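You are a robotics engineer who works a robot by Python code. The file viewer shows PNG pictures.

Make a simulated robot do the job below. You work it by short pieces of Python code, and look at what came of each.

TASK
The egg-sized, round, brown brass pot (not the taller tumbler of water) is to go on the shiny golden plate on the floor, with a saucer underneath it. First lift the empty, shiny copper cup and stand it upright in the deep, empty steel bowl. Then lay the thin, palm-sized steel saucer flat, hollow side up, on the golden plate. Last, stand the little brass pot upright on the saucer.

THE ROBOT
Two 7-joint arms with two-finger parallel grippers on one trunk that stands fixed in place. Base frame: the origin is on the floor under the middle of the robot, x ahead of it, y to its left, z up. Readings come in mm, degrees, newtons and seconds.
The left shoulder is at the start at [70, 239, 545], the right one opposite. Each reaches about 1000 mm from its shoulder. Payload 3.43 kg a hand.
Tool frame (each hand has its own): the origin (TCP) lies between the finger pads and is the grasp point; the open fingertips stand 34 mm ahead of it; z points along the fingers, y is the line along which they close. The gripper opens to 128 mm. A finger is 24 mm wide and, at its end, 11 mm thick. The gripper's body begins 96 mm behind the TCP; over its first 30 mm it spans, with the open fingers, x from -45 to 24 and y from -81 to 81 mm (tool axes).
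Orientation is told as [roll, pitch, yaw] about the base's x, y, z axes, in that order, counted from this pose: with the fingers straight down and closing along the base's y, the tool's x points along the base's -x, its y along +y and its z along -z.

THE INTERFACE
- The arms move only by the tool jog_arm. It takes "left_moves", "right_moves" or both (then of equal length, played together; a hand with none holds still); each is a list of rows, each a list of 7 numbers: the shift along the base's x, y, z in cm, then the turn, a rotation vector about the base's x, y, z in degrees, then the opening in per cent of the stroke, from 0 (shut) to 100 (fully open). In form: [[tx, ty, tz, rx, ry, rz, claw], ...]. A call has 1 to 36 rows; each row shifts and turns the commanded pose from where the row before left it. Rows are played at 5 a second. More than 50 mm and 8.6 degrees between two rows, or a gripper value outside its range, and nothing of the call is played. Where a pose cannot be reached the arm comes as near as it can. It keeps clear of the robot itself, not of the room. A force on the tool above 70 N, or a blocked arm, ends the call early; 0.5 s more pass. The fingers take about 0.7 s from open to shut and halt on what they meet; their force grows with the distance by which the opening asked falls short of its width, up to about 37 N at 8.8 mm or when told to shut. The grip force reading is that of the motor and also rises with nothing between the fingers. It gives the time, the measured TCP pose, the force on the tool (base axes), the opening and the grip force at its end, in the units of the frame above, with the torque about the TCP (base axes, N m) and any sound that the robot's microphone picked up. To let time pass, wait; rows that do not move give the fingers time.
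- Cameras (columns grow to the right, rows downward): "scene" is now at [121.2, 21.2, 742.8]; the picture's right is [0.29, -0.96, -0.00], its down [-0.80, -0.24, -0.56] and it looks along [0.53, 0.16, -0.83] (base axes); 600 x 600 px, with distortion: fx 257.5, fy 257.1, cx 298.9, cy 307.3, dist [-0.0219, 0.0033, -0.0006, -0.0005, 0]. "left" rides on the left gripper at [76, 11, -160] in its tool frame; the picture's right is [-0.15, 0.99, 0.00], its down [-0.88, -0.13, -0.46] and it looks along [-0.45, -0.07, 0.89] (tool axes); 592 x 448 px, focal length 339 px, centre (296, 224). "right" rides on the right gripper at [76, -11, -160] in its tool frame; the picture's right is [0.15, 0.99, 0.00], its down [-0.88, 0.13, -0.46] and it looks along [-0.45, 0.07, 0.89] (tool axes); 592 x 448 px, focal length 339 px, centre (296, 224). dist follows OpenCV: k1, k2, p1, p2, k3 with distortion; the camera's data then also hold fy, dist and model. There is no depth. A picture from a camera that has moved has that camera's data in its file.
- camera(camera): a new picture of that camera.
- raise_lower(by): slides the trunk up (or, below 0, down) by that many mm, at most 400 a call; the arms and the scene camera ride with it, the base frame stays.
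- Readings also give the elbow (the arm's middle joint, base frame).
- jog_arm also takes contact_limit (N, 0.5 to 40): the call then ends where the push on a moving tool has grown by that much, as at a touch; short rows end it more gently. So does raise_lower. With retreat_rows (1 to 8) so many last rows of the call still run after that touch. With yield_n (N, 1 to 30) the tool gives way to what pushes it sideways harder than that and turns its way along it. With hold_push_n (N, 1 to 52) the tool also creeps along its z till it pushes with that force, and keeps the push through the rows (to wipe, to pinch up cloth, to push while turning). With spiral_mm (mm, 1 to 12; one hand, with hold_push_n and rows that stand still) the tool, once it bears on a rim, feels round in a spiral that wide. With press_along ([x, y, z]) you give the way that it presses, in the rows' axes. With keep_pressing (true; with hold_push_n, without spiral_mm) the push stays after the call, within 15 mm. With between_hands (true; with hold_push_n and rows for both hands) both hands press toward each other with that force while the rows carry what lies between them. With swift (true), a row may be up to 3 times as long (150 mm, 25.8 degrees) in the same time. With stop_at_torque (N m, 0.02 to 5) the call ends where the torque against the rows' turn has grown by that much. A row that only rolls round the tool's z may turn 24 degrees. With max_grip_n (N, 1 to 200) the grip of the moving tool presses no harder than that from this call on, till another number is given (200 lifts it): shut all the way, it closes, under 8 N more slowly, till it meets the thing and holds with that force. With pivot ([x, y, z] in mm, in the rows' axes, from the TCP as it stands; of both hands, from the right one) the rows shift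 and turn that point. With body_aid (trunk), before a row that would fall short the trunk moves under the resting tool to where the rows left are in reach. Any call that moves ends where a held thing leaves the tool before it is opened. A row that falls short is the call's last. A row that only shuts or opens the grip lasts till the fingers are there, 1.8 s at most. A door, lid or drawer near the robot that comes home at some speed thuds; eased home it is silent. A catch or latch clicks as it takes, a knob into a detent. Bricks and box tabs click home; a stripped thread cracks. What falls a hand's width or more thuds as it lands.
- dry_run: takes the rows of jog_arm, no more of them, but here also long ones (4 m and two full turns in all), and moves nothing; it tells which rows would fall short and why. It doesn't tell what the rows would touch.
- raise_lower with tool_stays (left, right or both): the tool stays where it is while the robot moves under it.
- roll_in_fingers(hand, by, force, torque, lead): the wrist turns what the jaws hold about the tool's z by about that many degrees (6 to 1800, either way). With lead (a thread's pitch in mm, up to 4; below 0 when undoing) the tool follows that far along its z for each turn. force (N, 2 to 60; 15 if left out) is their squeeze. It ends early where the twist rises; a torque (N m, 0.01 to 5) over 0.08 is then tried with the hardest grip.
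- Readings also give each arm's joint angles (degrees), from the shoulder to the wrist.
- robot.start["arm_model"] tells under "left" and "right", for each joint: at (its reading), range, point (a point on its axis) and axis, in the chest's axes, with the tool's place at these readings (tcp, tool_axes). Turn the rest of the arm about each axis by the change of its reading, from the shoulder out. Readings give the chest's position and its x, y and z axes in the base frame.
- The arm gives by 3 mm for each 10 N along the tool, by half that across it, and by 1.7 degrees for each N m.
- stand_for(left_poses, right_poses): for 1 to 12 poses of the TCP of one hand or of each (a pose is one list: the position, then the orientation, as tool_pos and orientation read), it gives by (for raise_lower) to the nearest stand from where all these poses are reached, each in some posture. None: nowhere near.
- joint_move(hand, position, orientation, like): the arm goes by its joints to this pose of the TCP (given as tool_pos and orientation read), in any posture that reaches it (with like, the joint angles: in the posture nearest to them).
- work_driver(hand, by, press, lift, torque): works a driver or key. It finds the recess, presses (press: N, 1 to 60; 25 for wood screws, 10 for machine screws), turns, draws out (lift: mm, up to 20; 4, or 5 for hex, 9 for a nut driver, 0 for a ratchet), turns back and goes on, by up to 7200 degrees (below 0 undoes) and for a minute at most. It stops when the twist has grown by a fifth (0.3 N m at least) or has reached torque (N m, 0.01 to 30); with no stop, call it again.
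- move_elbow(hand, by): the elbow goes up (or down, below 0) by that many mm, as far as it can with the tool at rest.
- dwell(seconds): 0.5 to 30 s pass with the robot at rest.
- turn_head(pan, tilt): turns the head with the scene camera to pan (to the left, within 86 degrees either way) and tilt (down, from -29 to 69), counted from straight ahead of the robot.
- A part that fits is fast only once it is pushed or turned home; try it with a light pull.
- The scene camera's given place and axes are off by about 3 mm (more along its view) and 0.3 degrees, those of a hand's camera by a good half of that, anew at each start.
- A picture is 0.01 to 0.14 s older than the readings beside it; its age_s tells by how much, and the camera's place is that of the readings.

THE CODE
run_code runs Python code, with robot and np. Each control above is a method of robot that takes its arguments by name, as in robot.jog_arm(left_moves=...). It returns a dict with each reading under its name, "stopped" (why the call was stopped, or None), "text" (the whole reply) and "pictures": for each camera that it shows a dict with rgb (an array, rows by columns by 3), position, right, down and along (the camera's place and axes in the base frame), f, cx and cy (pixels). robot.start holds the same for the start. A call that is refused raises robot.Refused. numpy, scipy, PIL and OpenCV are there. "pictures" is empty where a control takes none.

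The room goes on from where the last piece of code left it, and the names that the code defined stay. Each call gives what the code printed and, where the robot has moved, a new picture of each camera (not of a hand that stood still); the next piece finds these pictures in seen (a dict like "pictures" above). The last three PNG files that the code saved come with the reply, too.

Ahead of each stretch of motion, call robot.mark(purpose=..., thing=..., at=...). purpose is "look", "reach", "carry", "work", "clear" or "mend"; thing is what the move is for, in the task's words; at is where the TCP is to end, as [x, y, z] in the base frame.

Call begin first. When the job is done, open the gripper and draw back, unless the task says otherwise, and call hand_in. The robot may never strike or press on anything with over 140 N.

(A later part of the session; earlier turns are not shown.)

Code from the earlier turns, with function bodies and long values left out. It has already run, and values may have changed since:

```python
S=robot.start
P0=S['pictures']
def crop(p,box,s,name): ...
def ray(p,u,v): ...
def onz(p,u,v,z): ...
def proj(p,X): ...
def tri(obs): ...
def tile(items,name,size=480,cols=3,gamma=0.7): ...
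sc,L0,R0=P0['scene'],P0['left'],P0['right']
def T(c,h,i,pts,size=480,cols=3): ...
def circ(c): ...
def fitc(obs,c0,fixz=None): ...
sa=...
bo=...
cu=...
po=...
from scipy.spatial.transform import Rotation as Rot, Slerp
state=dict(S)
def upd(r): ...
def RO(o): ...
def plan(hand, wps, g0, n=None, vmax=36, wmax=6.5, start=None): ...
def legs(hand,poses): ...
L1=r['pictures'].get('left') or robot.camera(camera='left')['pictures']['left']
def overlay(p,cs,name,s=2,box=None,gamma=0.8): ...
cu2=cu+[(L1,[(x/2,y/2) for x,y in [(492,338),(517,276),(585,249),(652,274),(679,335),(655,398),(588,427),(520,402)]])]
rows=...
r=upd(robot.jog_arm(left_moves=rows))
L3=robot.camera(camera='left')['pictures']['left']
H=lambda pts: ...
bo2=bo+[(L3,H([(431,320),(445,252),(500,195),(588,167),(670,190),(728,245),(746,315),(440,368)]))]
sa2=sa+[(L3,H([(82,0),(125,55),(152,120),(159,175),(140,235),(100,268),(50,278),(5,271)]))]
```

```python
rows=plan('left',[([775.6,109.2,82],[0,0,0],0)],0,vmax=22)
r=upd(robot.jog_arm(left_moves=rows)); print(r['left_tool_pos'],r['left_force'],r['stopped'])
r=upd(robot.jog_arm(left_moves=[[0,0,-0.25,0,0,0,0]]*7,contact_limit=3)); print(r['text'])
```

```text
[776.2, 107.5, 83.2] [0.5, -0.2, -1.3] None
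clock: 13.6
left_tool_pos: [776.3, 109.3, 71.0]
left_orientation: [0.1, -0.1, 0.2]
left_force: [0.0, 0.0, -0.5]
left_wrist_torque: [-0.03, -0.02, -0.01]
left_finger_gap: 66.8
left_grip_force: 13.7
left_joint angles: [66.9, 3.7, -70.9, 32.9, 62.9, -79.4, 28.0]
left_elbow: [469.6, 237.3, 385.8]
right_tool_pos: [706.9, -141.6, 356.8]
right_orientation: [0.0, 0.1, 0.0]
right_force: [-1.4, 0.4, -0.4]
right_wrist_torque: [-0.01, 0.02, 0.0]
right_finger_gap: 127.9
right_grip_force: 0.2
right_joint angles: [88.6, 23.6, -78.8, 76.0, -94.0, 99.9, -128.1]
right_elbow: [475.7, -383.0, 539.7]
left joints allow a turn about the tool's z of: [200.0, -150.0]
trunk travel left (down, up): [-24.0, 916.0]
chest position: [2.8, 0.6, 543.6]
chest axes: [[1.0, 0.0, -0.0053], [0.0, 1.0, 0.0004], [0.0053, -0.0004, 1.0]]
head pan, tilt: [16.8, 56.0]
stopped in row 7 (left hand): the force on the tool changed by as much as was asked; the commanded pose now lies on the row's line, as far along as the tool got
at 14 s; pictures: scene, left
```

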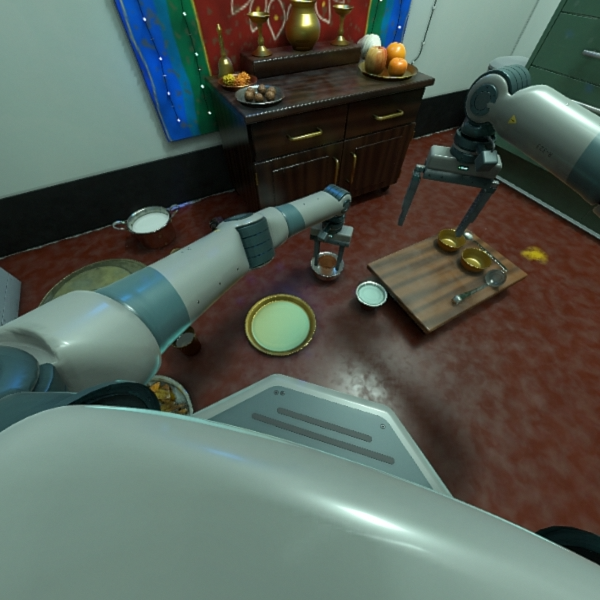

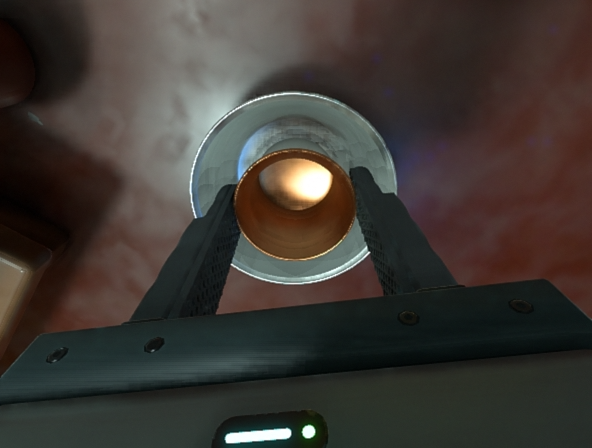

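```python
L4=seen['left']
robot.mark(purpose='clear',thing='copper cup',at=[645,625,185])
r=upd(robot.jog_arm(left_moves=[[0,0,0,0,0,0,60]])); print(r['left_finger_gap'],r['left_force'])
rows=plan('left',[([776,109.3,112],[0,0,0],60),([765,135,170],[0,0,0],62),([700,350,215],[0,0,8],70),([645,625,185],[0,0,20],72)],60,vmax=40)
print(len(rows),np.abs(np.array(rows)[:,:3]).max(),np.linalg.norm(np.array(rows)[:,:3],axis=1).max()); print(np.cumsum(np.array(rows)[:6,:3],axis=0))
d=robot.dry_run(left_moves=rows)['text'];print(d)
if d.startswith('every'):
    r=upd(robot.jog_arm(left_moves=rows)); print(r['text'])
```

```text
77.0 [0.7, -0.1, -0.3]
20 3.777 3.9563087594372615
[[-2.0000e-03 -1.7000e-02  1.0140e+00]
 [-2.1000e-02 -3.0000e-02  3.3990e+00]
 [-3.4100e-01  6.3900e-01  7.0160e+00]
 [-1.1000e+00  2.4630e+00  9.8440e+00]
 [-1.9110e+00  4.6670e+00  1.1061e+01]
 [-2.8860e+00  7.5610e+00  1.2108e+01]]
every row is in reach
clock: 19.8
left_tool_pos: [644.0, 624.4, 183.5]
left_orientation: [-0.1, 0.0, 19.9]
left_force: [0.0, -0.1, 0.3]
left_wrist_torque: [-0.02, -0.02, 0.0]
left_finger_gap: 92.2
left_grip_force: 0.0
left_joint angles: [62.7, 56.9, -59.3, 58.7, 73.9, -88.3, 17.9]
left_elbow: [303.3, 584.2, 440.4]
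right_tool_pos: [708.4, -140.3, 356.5]
right_orientation: [-0.1, 0.1, 0.0]
right_force: [-0.6, 0.3, 0.3]
right_wrist_torque: [0.02, 0.01, -0.01]
right_finger_gap: 127.9
right_grip_force: 0.0
right_joint angles: [88.5, 23.6, -78.9, 76.0, -94.1, 99.8, -128.2]
right_elbow: [475.7, -383.0, 539.7]
left joints allow a turn about the tool's z of: [190.0, -150.0]
trunk travel left (down, up): [-24.0, 916.0]
chest position: [1.6, 0.6, 545.2]
chest axes: [[1.0, 0.0, -0.0045], [0.0, 1.0, -0.0014], [0.0045, 0.0014, 1.0]]
head pan, tilt: [16.8, 56.0]
at 20 s; pictures: scene, left
```

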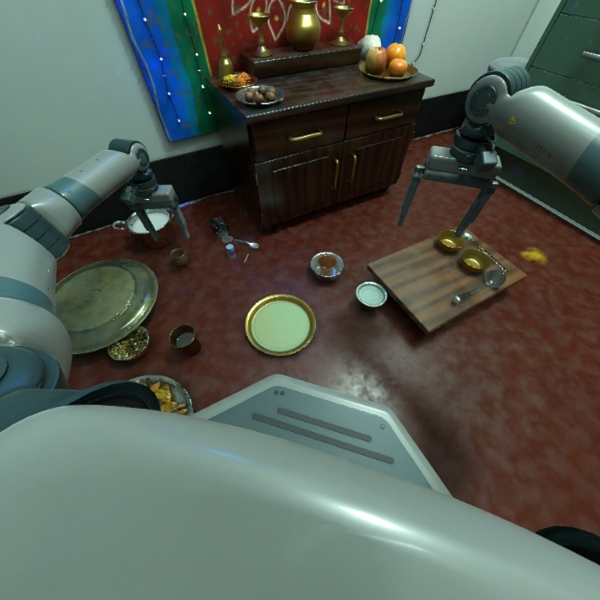

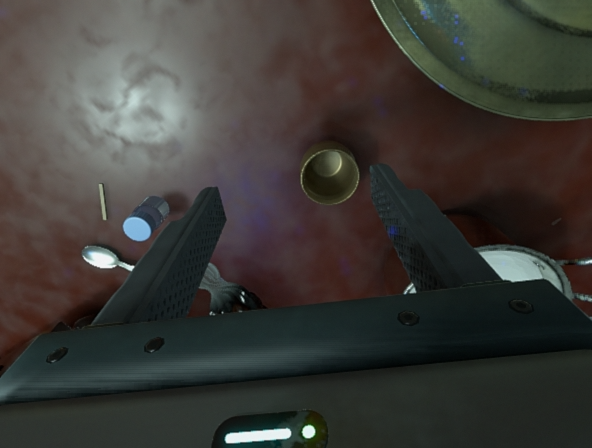

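```python
L5=seen['left']; S5=seen['scene']
robot.mark(purpose='reach',thing='steel saucer',at=[673,-63,92])
rows=plan('right',[([678,-72,200],[0,0,-40],97),([672.5,-62.8,140],[0,0,-46],95)],100)
d=robot.dry_run(right_moves=rows)['text'];print(d)
if d.startswith('every'):
    r=upd(robot.jog_arm(right_moves=rows)); print(r['text'])
R1=robot.camera(camera='right')['pictures']['right']
overlay(R1,[[672.8,-62.8,64.4,50.9]],'a.png',s=4,box=(150,60,450,320))
tile([(L5,(330,172),40),(S5,(180,257),20),(S5,(327,266),24)],'b.png')
```

```text
every row is in reach
clock: 23.7
left_tool_pos: [644.6, 625.2, 184.6]
left_orientation: [-0.1, 0.0, 19.9]
left_force: [0.1, 0.0, 0.4]
left_wrist_torque: [0.03, 0.0, -0.01]
left_finger_gap: 92.2
left_grip_force: 0.1
left_joint angles: [62.7, 56.8, -59.3, 58.7, 73.9, -88.3, 18.0]
left_elbow: [303.3, 584.2, 440.4]
right_tool_pos: [671.6, -64.6, 143.4]
right_orientation: [-0.1, 0.1, -45.9]
right_force: [-0.4, -0.4, 0.5]
right_wrist_torque: [-0.02, 0.01, 0.0]
right_finger_gap: 122.3
right_grip_force: 0.0
right_joint angles: [71.7, 17.0, -84.4, 75.6, -106.9, 85.5, -75.6]
right_elbow: [467.5, -336.8, 415.0]
right joints allow a turn about the tool's z of: [270.0, -90.0]
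trunk travel left (down, up): [-24.0, 916.0]
chest position: [1.5, 0.7, 545.2]
chest axes: [[1.0, 0.0, -0.0045], [0.0, 1.0, -0.0017], [0.0045, 0.0017, 1.0]]
head pan, tilt: [16.8, 56.0]
at 24 s; pictures: scene, right, a.png, b.png
```

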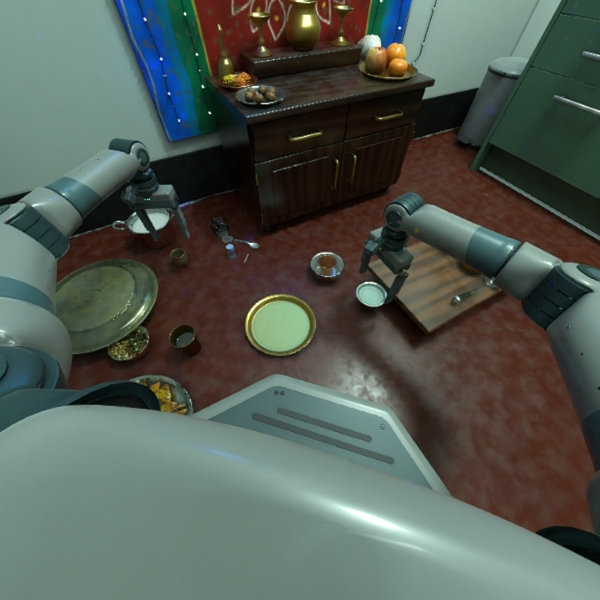

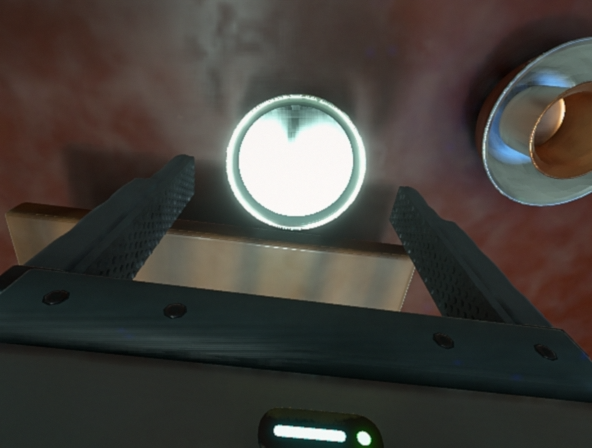

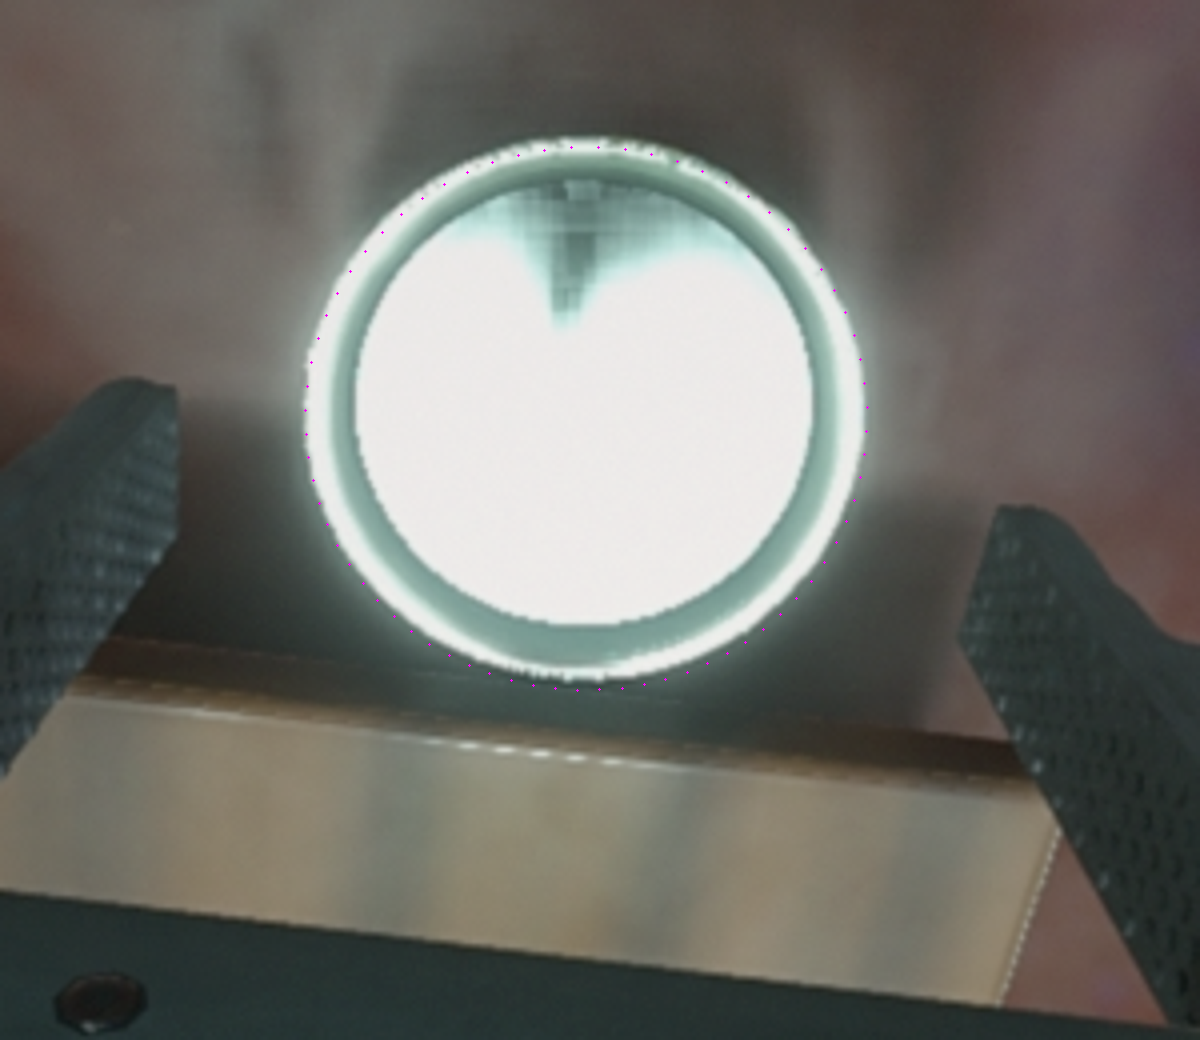

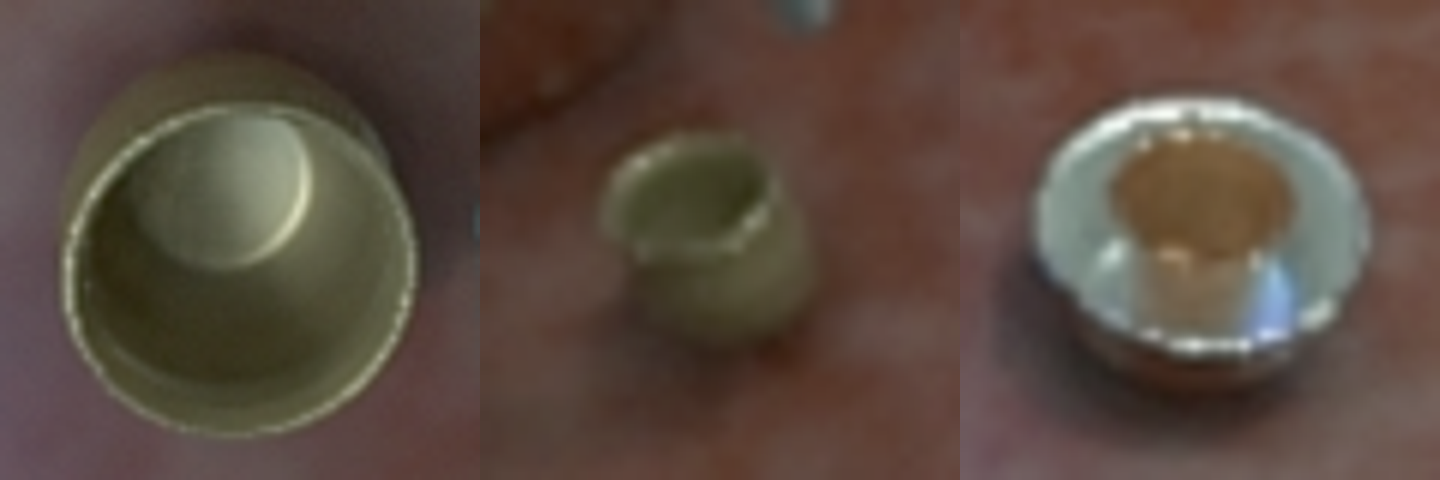

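```python
Q=lambda pts,box,s:[(box[0]+x/s,box[1]+y/s) for x,y in pts]
bx=(150,60)
r1rim=Q([(305,410),(335,290),(430,188),(583,137),(740,187),(835,290),(865,410),(830,545),(735,640),(585,682),(440,642),(335,535)],bx,4)
r1in=Q([(355,400),(385,290),(470,210),(583,179),(700,213),(785,295),(813,400),(780,520),(700,594),(585,626),(470,596),(385,515)],bx,4)
sa3=sa2+[(R1,r1rim)]
for idx in ([0,1,2,3,4],[1,2,3,4],[1,4],[3,4],[1,3,4]): print(idx,fitc([sa3[i] for i in idx],[671,-62,65,50]))
for z in (62,64,66): print(fitc([sa3[4]],[671,-62,65,50],fixz=z))
for z in (52,54,56,58,60,62): print('in',fitc([(R1,r1in)],[671,-62,60,42],fixz=z))
def zoom(p,box,s,name,gamma=0.8): overlay(p,[],name,s,box,gamma)
zoom(L3,(0,0,120,160),7,'a.png',0.6); zoom(R0,(305,40,415,150),9,'b.png',1.2); zoom(L4,(0,0,100,130),7,'c.png',0.5)
print('board',tri([(R1,414,258),(R0,368.5,186),(L3,111,208)]))
```

```text
[0, 1, 2, 3, 4] (array([672.3, -62.6,  64.2,  50.9]), np.float64(1.07))
[1, 2, 3, 4] (array([672.3, -62.6,  64.1,  50.8]), np.float64(1.11))
[1, 4] (array([671.3, -62.1,  64.7,  50.5]), np.float64(0.44))
[3, 4] (array([672.6, -62.8,  63.8,  50.9]), np.float64(1.28))
[1, 3, 4] (array([672.3, -62.6,  64.2,  50.8]), np.float64(1.2))
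(array([672.1, -62.6,  62. ,  51.1]), np.float64(0.32))
(array([671.6, -62.2,  64. ,  50.7]), np.float64(0.32))
(array([671.1, -61.8,  66. ,  50.2]), np.float64(0.32))
in (array([671.9, -62.8,  52. ,  43.4]), np.float64(0.22))
in (array([671.4, -62.4,  54. ,  43. ]), np.float64(0.22))
in (array([671. , -62. ,  56. ,  42.7]), np.float64(0.22))
in (array([670.5, -61.6,  58. ,  42.4]), np.float64(0.22))
in (array([670. , -61.3,  60. ,  42. ]), np.float64(0.22))
in (array([669.5, -60.9,  62. ,  41.7]), np.float64(0.22))
board (array([781.23522983, -28.16845313,  74.39465245]), [np.float64(3.3), np.float64(1.2), np.float64(3.1)])
at 24 s; pictures: a.png, b.png, c.png
```

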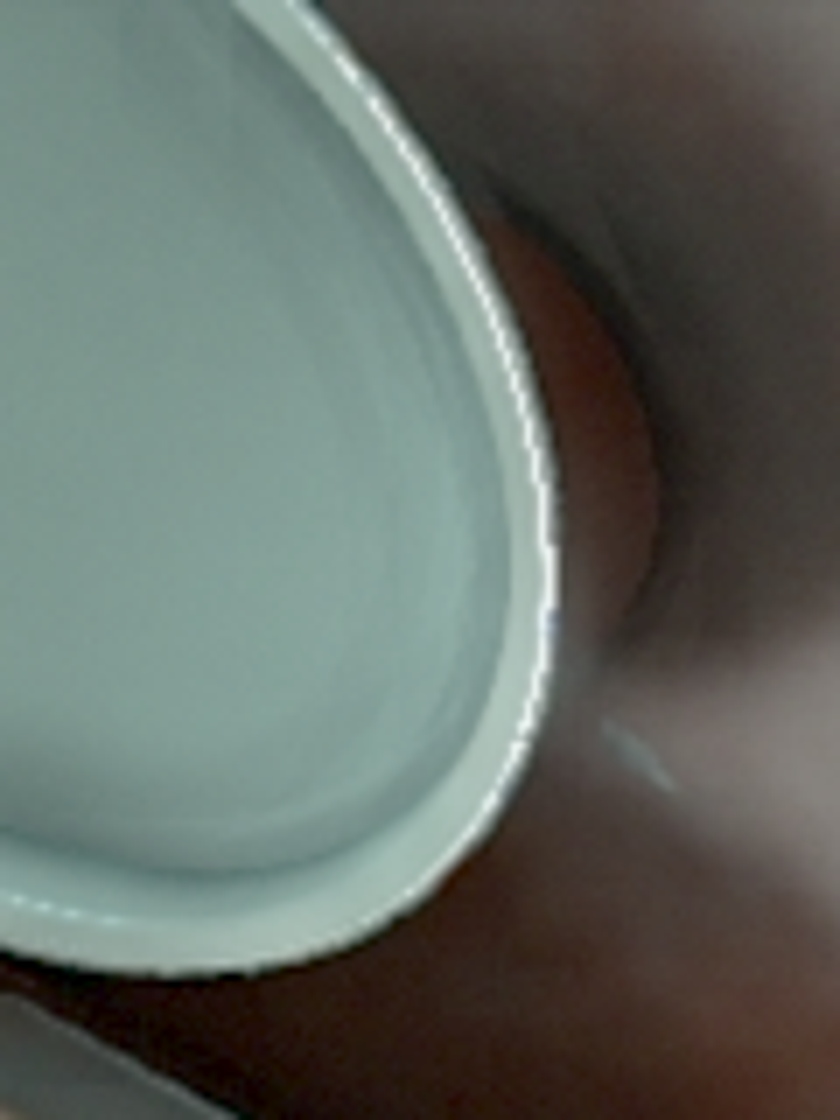

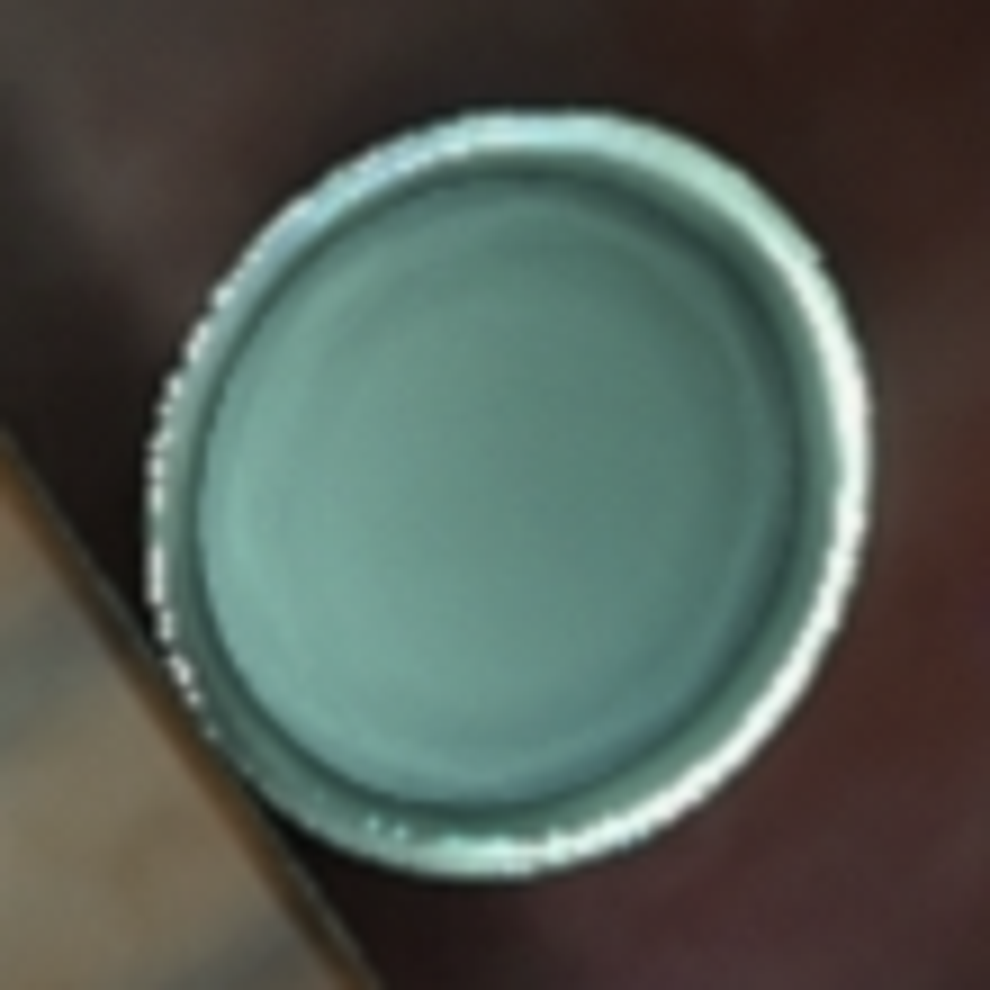

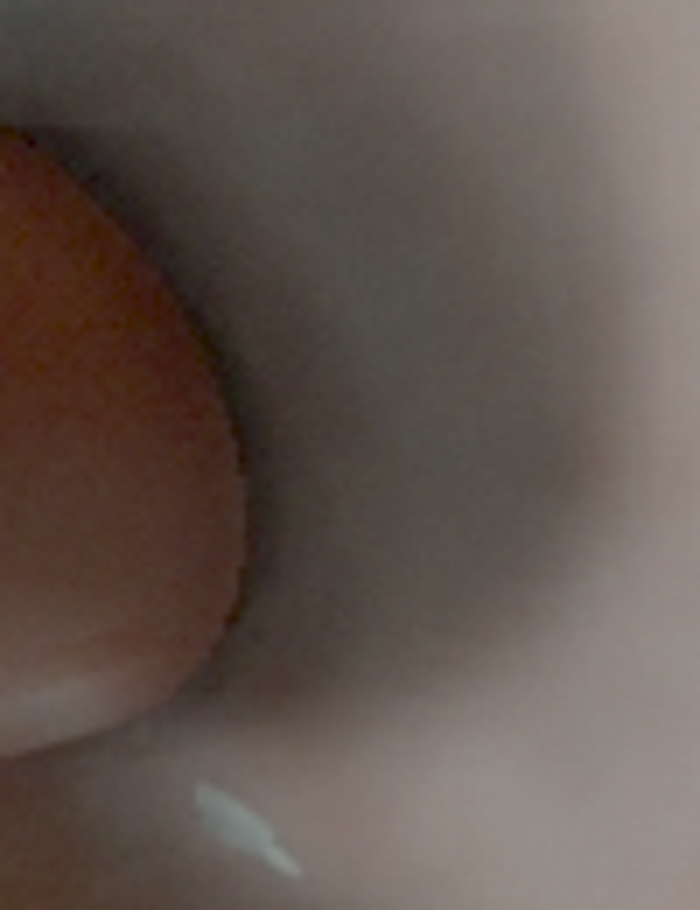

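```python
Rd=np.diag([-1.,1,-1])
def tool2base(hand,X):
    return np.array(state[hand+'_tool_pos'])+np.atleast_2d(X)@(RO(state[hand+'_orientation']).as_matrix()@Rd).T
r=upd(robot.camera(camera='right')); print(r['text']); p=r['pictures']['right']; print(p['position'])
g=state['right_finger_gap']/2
pts=proj(p,tool2base('right',[[12,g,34],[-12,g,34],[12,-g,34],[-12,-g,34]]))
print((pts-[150,60])*4)
l3in=Q([(240,5),(350,130),(440,300),(500,470),(512,580),(490,700),(400,815),(220,878),(20,835)],(0,0),7)
r0in=Q([(200,520),(250,350),(370,220),(520,175),(690,230),(780,340),(802,480),(760,630),(640,755),(480,805),(320,760),(225,650)],(305,40),9)
print(fitc([(R1,r1in),(R0,r0in)],[671,-62,55,42]),fitc([(R1,r1in),(R0,r0in),(L3,l3in)],[671,-62,55,42]))
po2=[(S5,T((180,257),20,1,[(602,205),(635,152),(700,130),(765,160),(765,220),(690,262),(630,250)])),po[1],
     (L5,T((330,172),40,0,[(62,275),(95,175),(165,118),(245,102),(345,132),(405,205),(417,275),(385,365),(320,420),(240,438),(150,415),(85,350)]))]
print('pot rim',fitc(po2,[660,655,55,26]),fitc(po2[1:],[660,655,55,26]))
print('pot floor',fitc([(L5,T((330,172),40,0,[(132,200),(160,248),(222,268),(285,240),(312,185),(295,130)]))],[660,655,2,15],fixz=2))
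```

```text
taken
[611.8 -16.3 302. ]
[[983.19030342 517.10443077]
 [941.63234574 656.89603955]
 [167.77879412 403.90381171]
 [166.74763313 554.99782211]]
(array([670.7, -61.8,  57. ,  42.5]), np.float64(0.29)) (array([671.9, -62.3,  56.5,  42.8]), np.float64(1.39))
pot rim (array([664.2, 662.7,  47.3,  27.3]), np.float64(1.03)) (array([664.5, 662.9,  46.3,  27.3]), np.float64(0.93))
pot floor (array([662.3, 663.5,   2. ,  15.6]), np.float64(0.12))
at 24 s; pictures: none, as the robot has not moved
```

```python
def camR(p): return np.c_[p['right'],p['down'],p['along']]
CT={}
for h in('left','right'):
    Rt=RO(S[h+'_orientation']).as_matrix()@Rd
    CT[h]=(Rt.T@(P0[h]['position']-np.array(S[h+'_tool_pos'])),Rt.T@camR(P0[h])); print(CT[h][0].round(1))
def toolpose(h,p):
    Rt=camR(p)@CT[h][1].T; return p['position']-Rt@CT[h][0],Rt
def sync(h):
    p=robot.camera(camera=h)['pictures'][h]; t,Rt=toolpose(h,p)
    state[h+'_tool_pos']=t; state[h+'_orientation']=Rot.from_matrix(Rt@Rd).as_euler('xyz',degrees=True); return p
p=sync('right'); print(state['right_tool_pos'],state['right_orientation'])
pts=proj(p,tool2base('right',[[12,g,34],[-12,g,34],[12,-g,34],[-12,-g,34]]))
print((pts-[150,60])*4)
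```

```text
[  74.7   11.6 -159. ]
[  76.2  -11.8 -159.6]
[672.34932491 -62.48560175 141.98358655] [-4.06345979e-02  3.36260247e-01 -4.61590753e+01]
[[995.88895414 510.64017143]
 [953.06923875 649.79511901]
 [185.04957117 393.79035561]
 [182.59222445 544.49844052]]
at 24 s; pictures: none, as the robot has not moved
```

```python
rows=plan('right',[([671.6,-62.3,92],[0,0,-46],90)],95,vmax=18)
r=upd(robot.jog_arm(right_moves=rows)); print(r['right_tool_pos'],r['right_orientation'],r['right_force'],r['right_finger_gap'],r['stopped'])
R2=sync('right'); print(state['right_tool_pos'])
overlay(R2,[[671.5,-62.2,64.5,50.6]],'a.png',s=4,box=(150,60,450,320))
```

```text
[671.4, -62.1, 92.2] [-0.2, -0.4, -46.0] [0.1, 0.5, 0.6] 115.2 None
[671.7599215  -62.40527483  91.77895645]
at 26 s; pictures: scene, right, a.png
```

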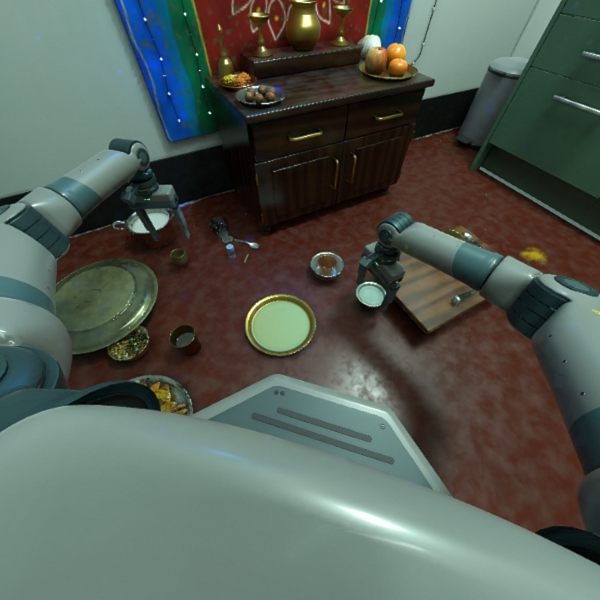

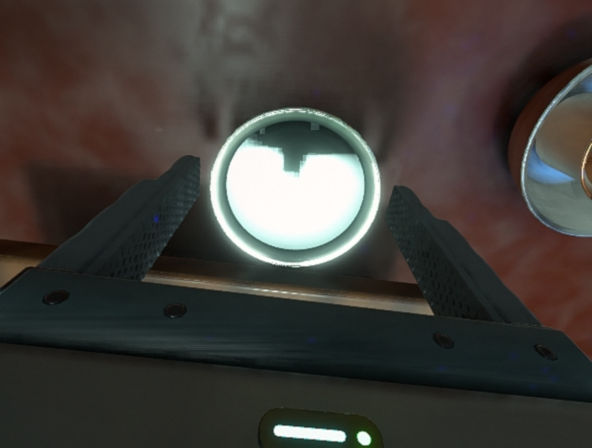

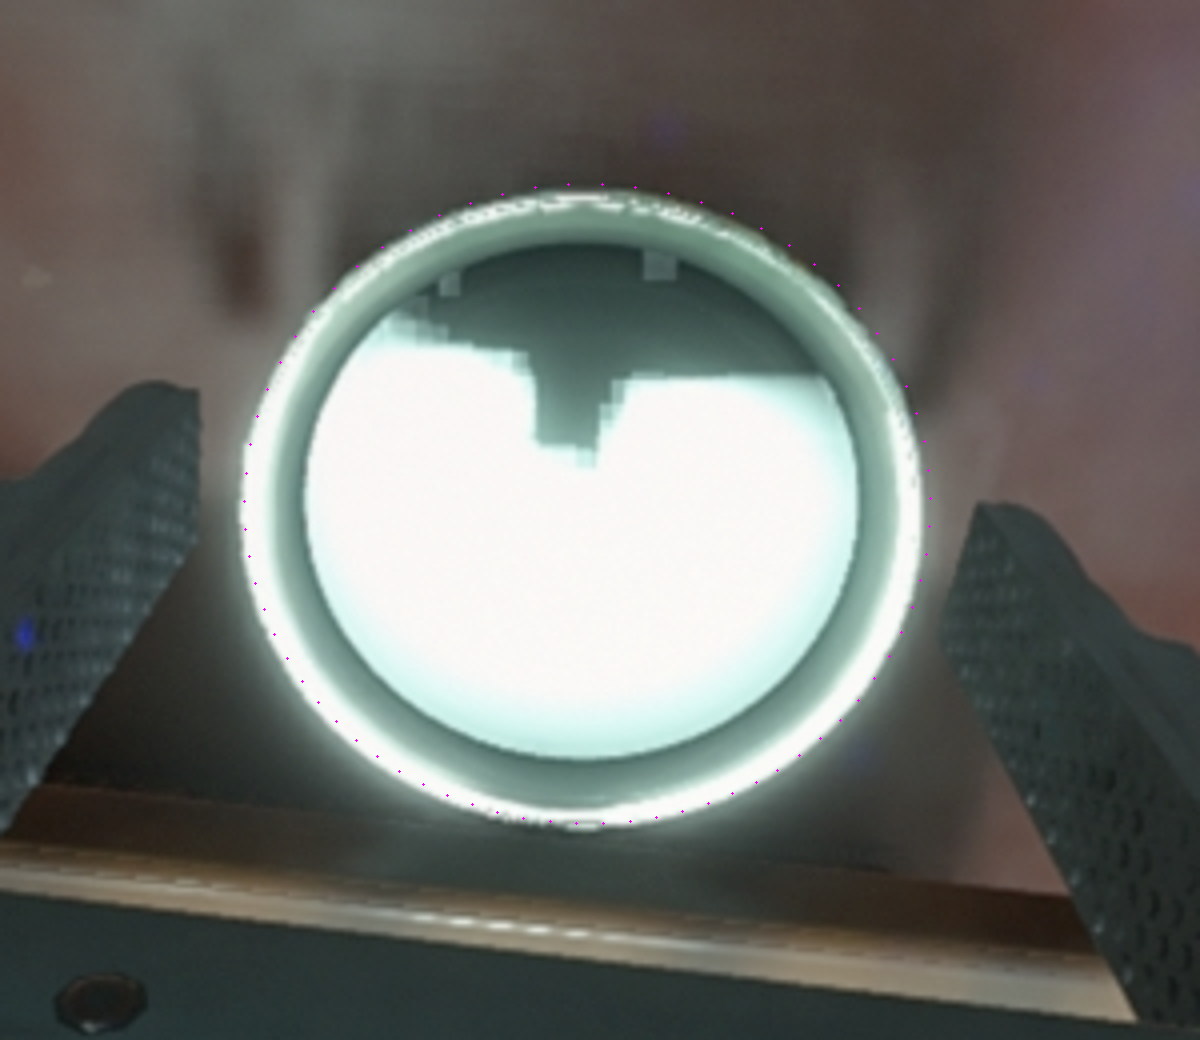

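```python
r=upd(robot.jog_arm(right_moves=[[0,0,0,0,0,0,0]],max_grip_n=15)); print(r['text'])
R3=sync('right')
overlay(R3,[[671.5,-62.8,64.5,50.6]],'a.png',s=4,box=(150,60,450,320))
```

```text
clock: 27.0
left_tool_pos: [644.6, 625.3, 184.6]
left_orientation: [-0.1, 0.0, 19.9]
left_force: [0.0, -0.7, 0.4]
left_mean force: [-0.06, 0.15, -0.09]
left_wrist_torque: [0.02, 0.0, 0.01]
left_finger_gap: 92.2
left_grip_force: 0.1
left_joint angles: [62.7, 56.8, -59.3, 58.7, 73.9, -88.3, 18.0]
left_elbow: [303.3, 584.2, 440.4]
right_tool_pos: [670.9, -61.9, 92.1]
right_orientation: [-0.4, -0.4, -45.8]
right_force: [0.1, 0.2, 0.1]
right_mean force: [0.1, 0.03, -0.26]
right_wrist_torque: [-0.01, 0.01, -0.02]
right_finger_gap: 98.4
right_grip_force: 13.6
right_joint angles: [68.4, 15.4, -86.5, 71.6, -109.6, 81.6, -77.1]
right_elbow: [461.7, -320.1, 391.2]
right joints allow a turn about the tool's z of: [280.0, -90.0]
trunk travel left (down, up): [-24.0, 916.0]
chest position: [1.5, 0.8, 545.2]
chest axes: [[1.0, 0.0, -0.0044], [0.0, 1.0, -0.0018], [0.0044, 0.0018, 1.0]]
head pan, tilt: [16.8, 56.0]
at 27 s; pictures: scene, right, a.png
```

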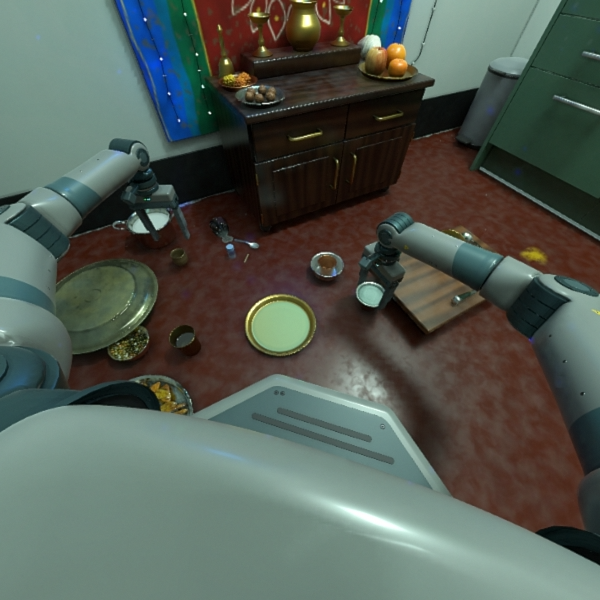

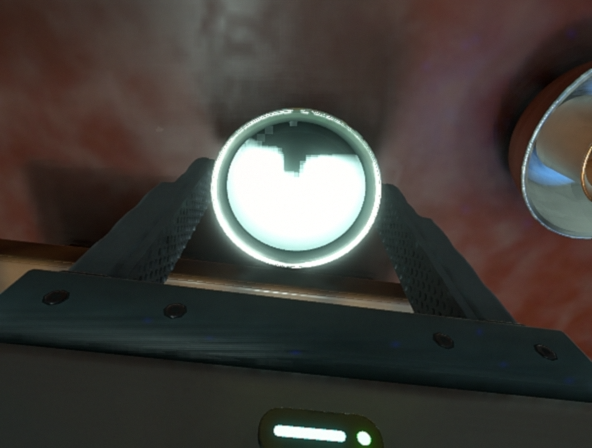

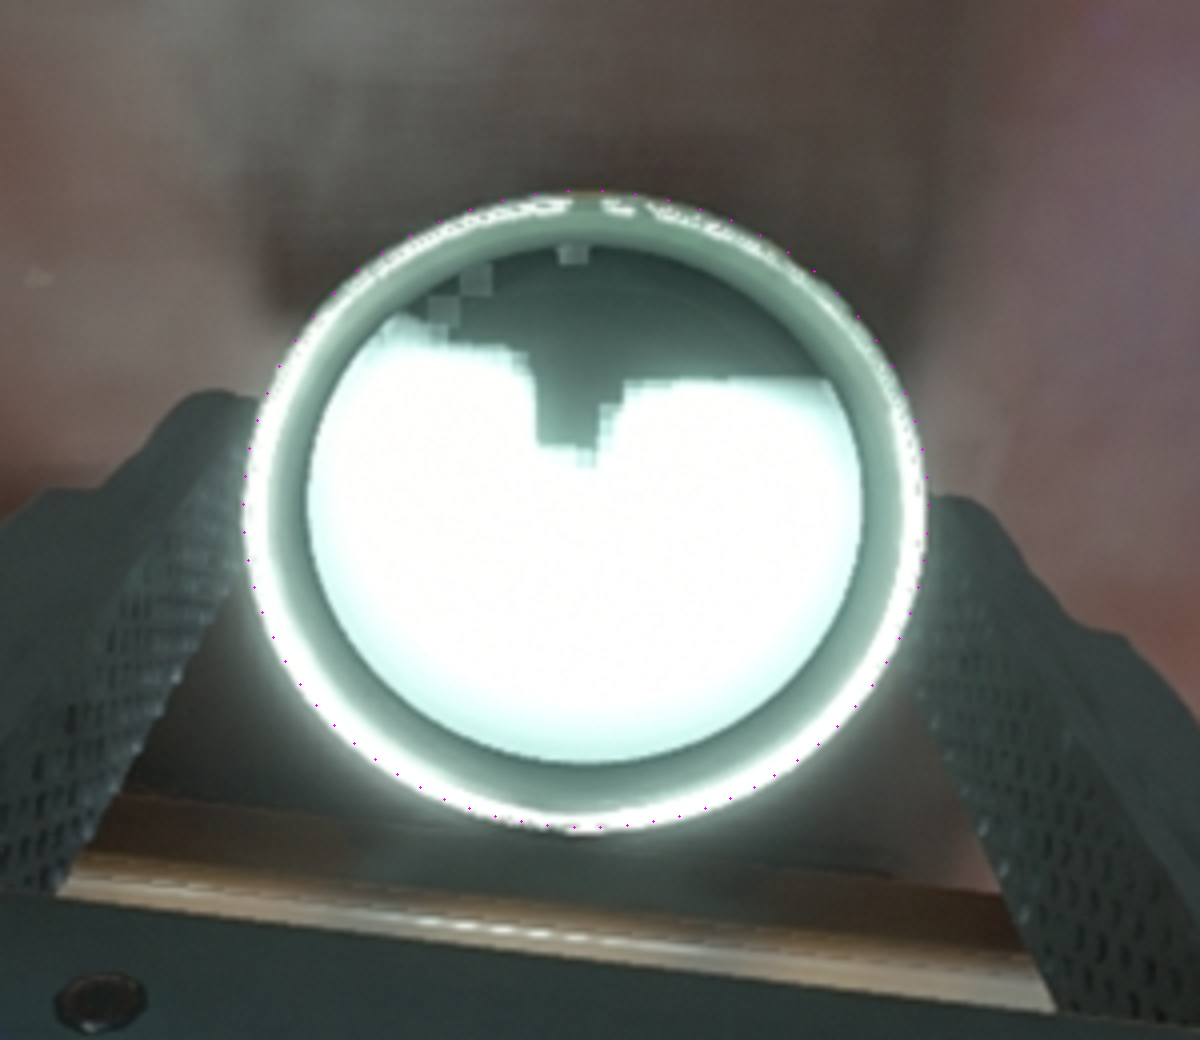

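```python
robot.mark(purpose='carry',thing='steel saucer',at=[510,199,40])
rows=[[0,0,0.4,0,0,0,0],[0,0,0.9,0,0,0,0],[0,0,1.1,0,0,0,0],[0,0,0.8,0,0,0,0]]
r=upd(robot.jog_arm(right_moves=rows)); print(r['right_tool_pos'],r['right_finger_gap'],r['right_force'],r['stopped'])
R4=sync('right')
t=state['right_tool_pos']
overlay(R4,[[t[0]+0.3,t[1]-0.6,t[2]-27.3,50.6]],'a.png',s=4,box=(150,60,450,320))
```

```text
[671.2, -62.7, 124.4] 98.4 [0.4, 0.0, 0.2] None
at 28 s; pictures: scene, right, a.png
```

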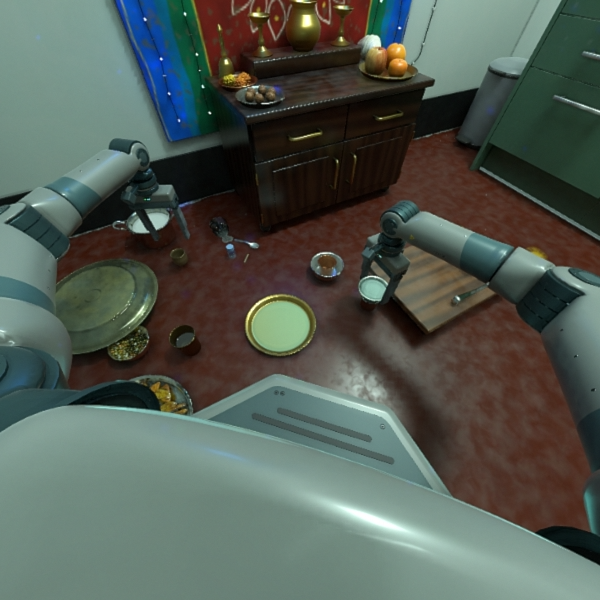

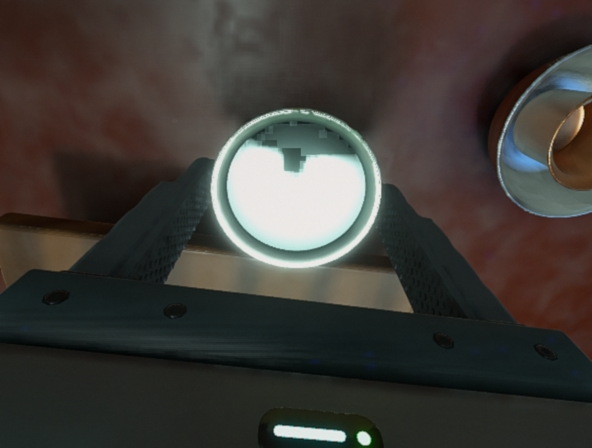

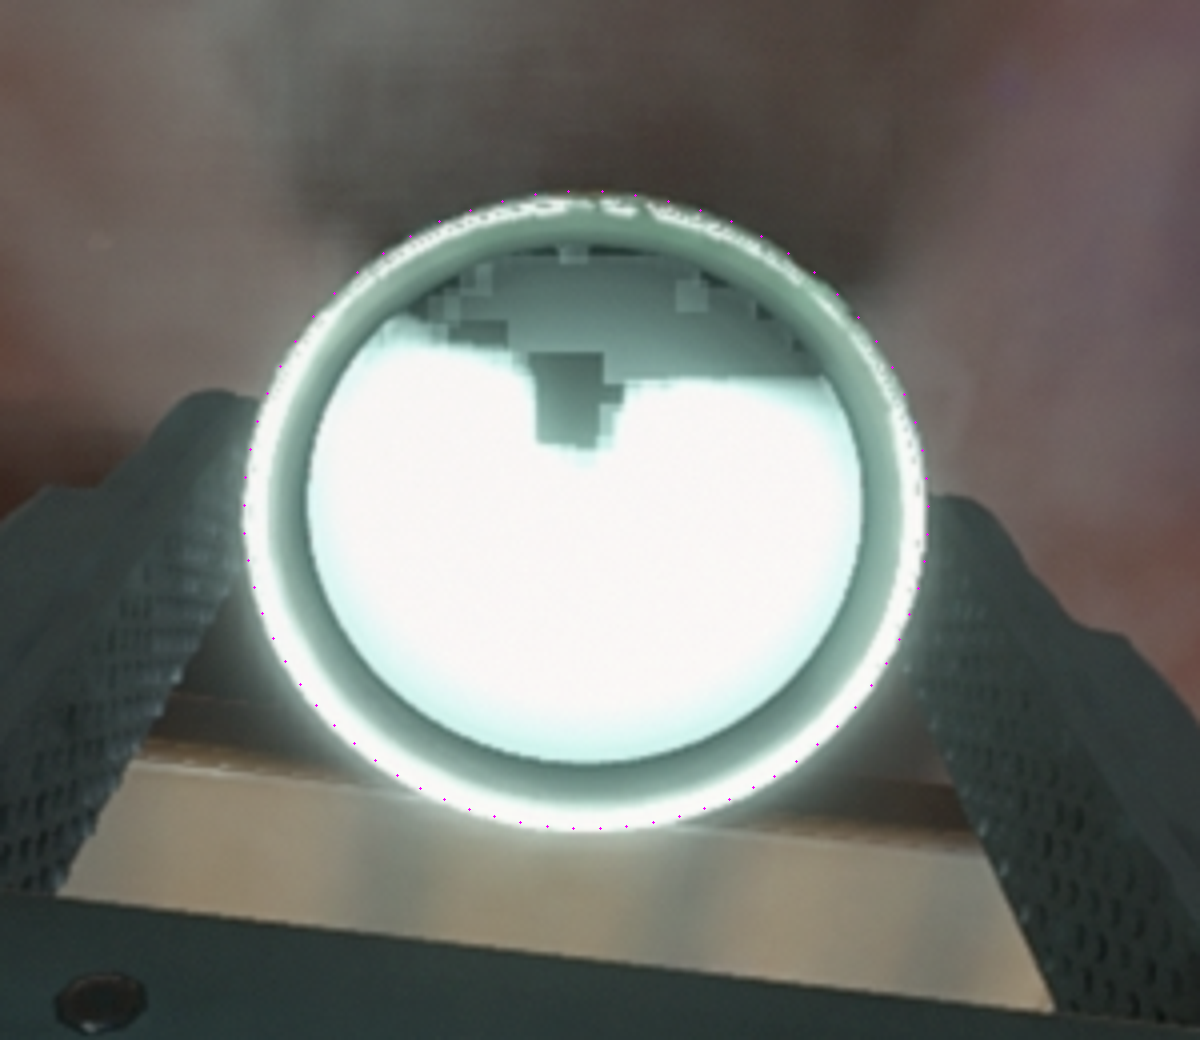

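```python
rows=plan('right',[([610,35,130],[0,0,-40],0),([525,175,95],[0,0,-31],0),([510,199,52],[0,0,-30],0)],0,vmax=30)
d=robot.dry_run(right_moves=rows+[[0,0,-1.8,0,0,0,0]])['text'];print(d)
if d.startswith('every'):
    r=upd(robot.jog_arm(right_moves=rows)); print(r['right_tool_pos'],r['right_orientation'],r['right_finger_gap'],r['right_force'],r['stopped'])
    R5=sync('right'); print(state['right_tool_pos'])
    if r['stopped'] is None and r['right_finger_gap']>95:
        r=upd(robot.jog_arm(right_moves=[[0,0,-0.2,0,0,0,0]]*10,contact_limit=3)); print(r['text'])
        R6=sync('right'); t=state['right_tool_pos']
        overlay(R6,[[t[0]+0.3,t[1]-0.6,t[2]-27.3,50.6],[510,199,12,114.4]],'a.png')
```

```text
every row is in reach
[509.8, 199.7, 50.5] [0.4, -0.1, -30.0] 98.4 [-0.7, 0.3, 0.3] None
[511.39878773 200.1639874   50.49378693]
clock: 34.1
left_tool_pos: [644.6, 625.3, 184.5]
left_orientation: [-0.1, 0.1, 19.9]
left_force: [-0.7, -0.3, 0.2]
left_wrist_torque: [-0.03, 0.03, 0.0]
left_finger_gap: 92.2
left_grip_force: 0.1
left_joint angles: [62.8, 56.8, -59.3, 58.8, 73.8, -88.5, 18.1]
left_elbow: [305.0, 580.3, 439.3]
right_tool_pos: [511.1, 197.7, 39.8]
right_orientation: [0.4, -0.1, -30.0]
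right_force: [-0.4, -0.3, 0.5]
right_wrist_torque: [-0.03, -0.02, 0.0]
right_finger_gap: 98.4
right_grip_force: 13.7
right_joint angles: [61.3, -11.0, -94.0, 67.5, -117.2, 80.8, -68.3]
right_elbow: [431.9, -125.9, 342.1]
right joints allow a turn about the tool's z of: [180.0, -100.0]
trunk travel left (down, up): [-25.0, 915.0]
chest position: [1.6, 1.3, 545.1]
chest axes: [[1.0, 0.0, -0.004], [0.0, 1.0, -0.0027], [0.004, 0.0027, 1.0]]
head pan, tilt: [16.8, 56.0]
stopped in row 9 (right hand): the force on the tool changed by as much as was asked; the commanded pose now lies on the row's line, as far along as the tool got
at 34 s; pictures: scene, right, a.png
```

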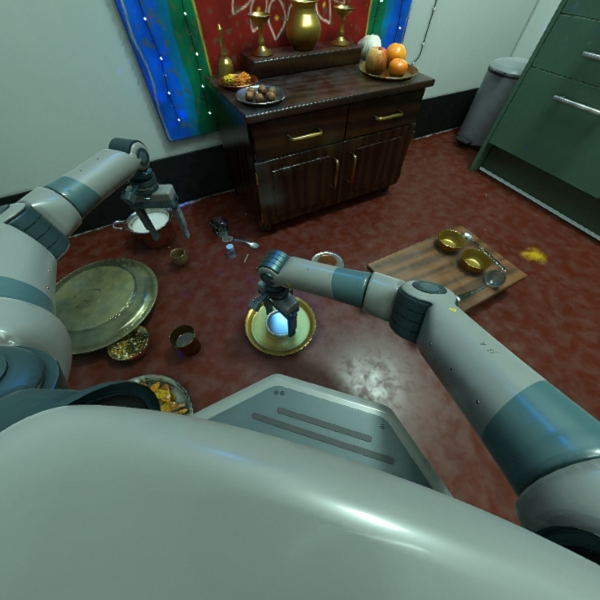

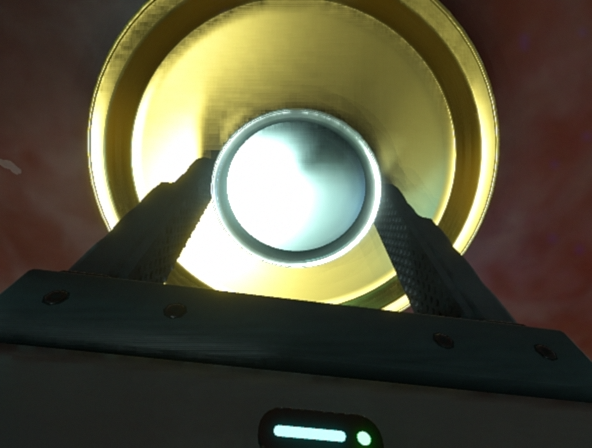

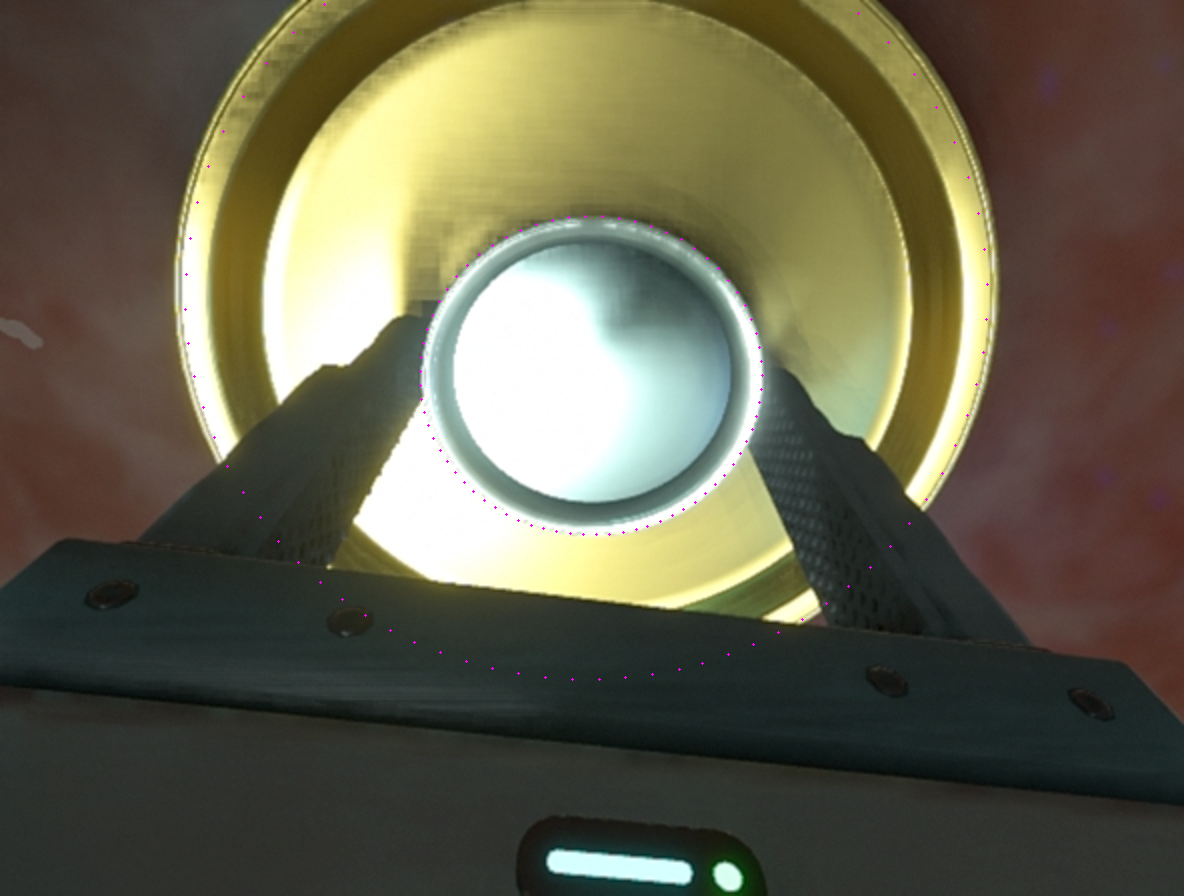

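```python
robot.mark(purpose='clear',thing='steel saucer',at=[540,-190,250])
r=upd(robot.jog_arm(right_moves=[[0,0,0,0,0,0,90]])); print(r['right_finger_gap'],r['right_force'])
t=state['right_tool_pos']
rows=plan('right',[([t[0],t[1]-1,80],[0,0,-30],92),([515,140,160],[0,0,-28],100),([540,-190,250],[0,0,-20],100)],90,vmax=38)
d=robot.dry_run(right_moves=rows)['text'];print(d)
if d.startswith('every'):
    r=upd(robot.jog_arm(right_moves=rows)); print(r['text'])
S6=robot.camera(camera='scene')['pictures']['scene']
tile([(S6,(281,325),42),(S6,(370,298),28),(S6,(327,266),24)],'a.png')
```

```text
115.2 [-0.4, -0.4, -0.9]
every row is in reach
clock: 38.3
left_tool_pos: [644.6, 625.3, 184.6]
left_orientation: [-0.1, 0.0, 19.9]
left_force: [0.5, -0.9, -0.7]
left_wrist_torque: [0.01, 0.0, -0.03]
left_finger_gap: 92.2
left_grip_force: 0.0
left_joint angles: [62.7, 56.8, -59.3, 58.6, 73.9, -88.4, 17.9]
left_elbow: [305.8, 580.0, 443.5]
right_tool_pos: [540.5, -189.0, 249.7]
right_orientation: [0.4, 0.4, -20.0]
right_force: [-0.2, -0.1, 0.1]
right_wrist_torque: [-0.04, -0.01, 0.02]
right_finger_gap: 125.7
right_grip_force: 0.1
right_joint angles: [76.3, 41.7, -80.8, 114.7, -99.2, 93.7, -88.2]
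right_elbow: [402.9, -500.5, 468.4]
right joints allow a turn about the tool's z of: [260.0, -80.0]
trunk travel left (down, up): [-25.0, 915.0]
chest position: [1.0, 0.8, 544.5]
chest axes: [[1.0, 0.0, -0.004], [0.0, 1.0, -0.001], [0.004, 0.001, 1.0]]
head pan, tilt: [16.8, 56.0]
at 38 s; pictures: scene, right, a.png
```

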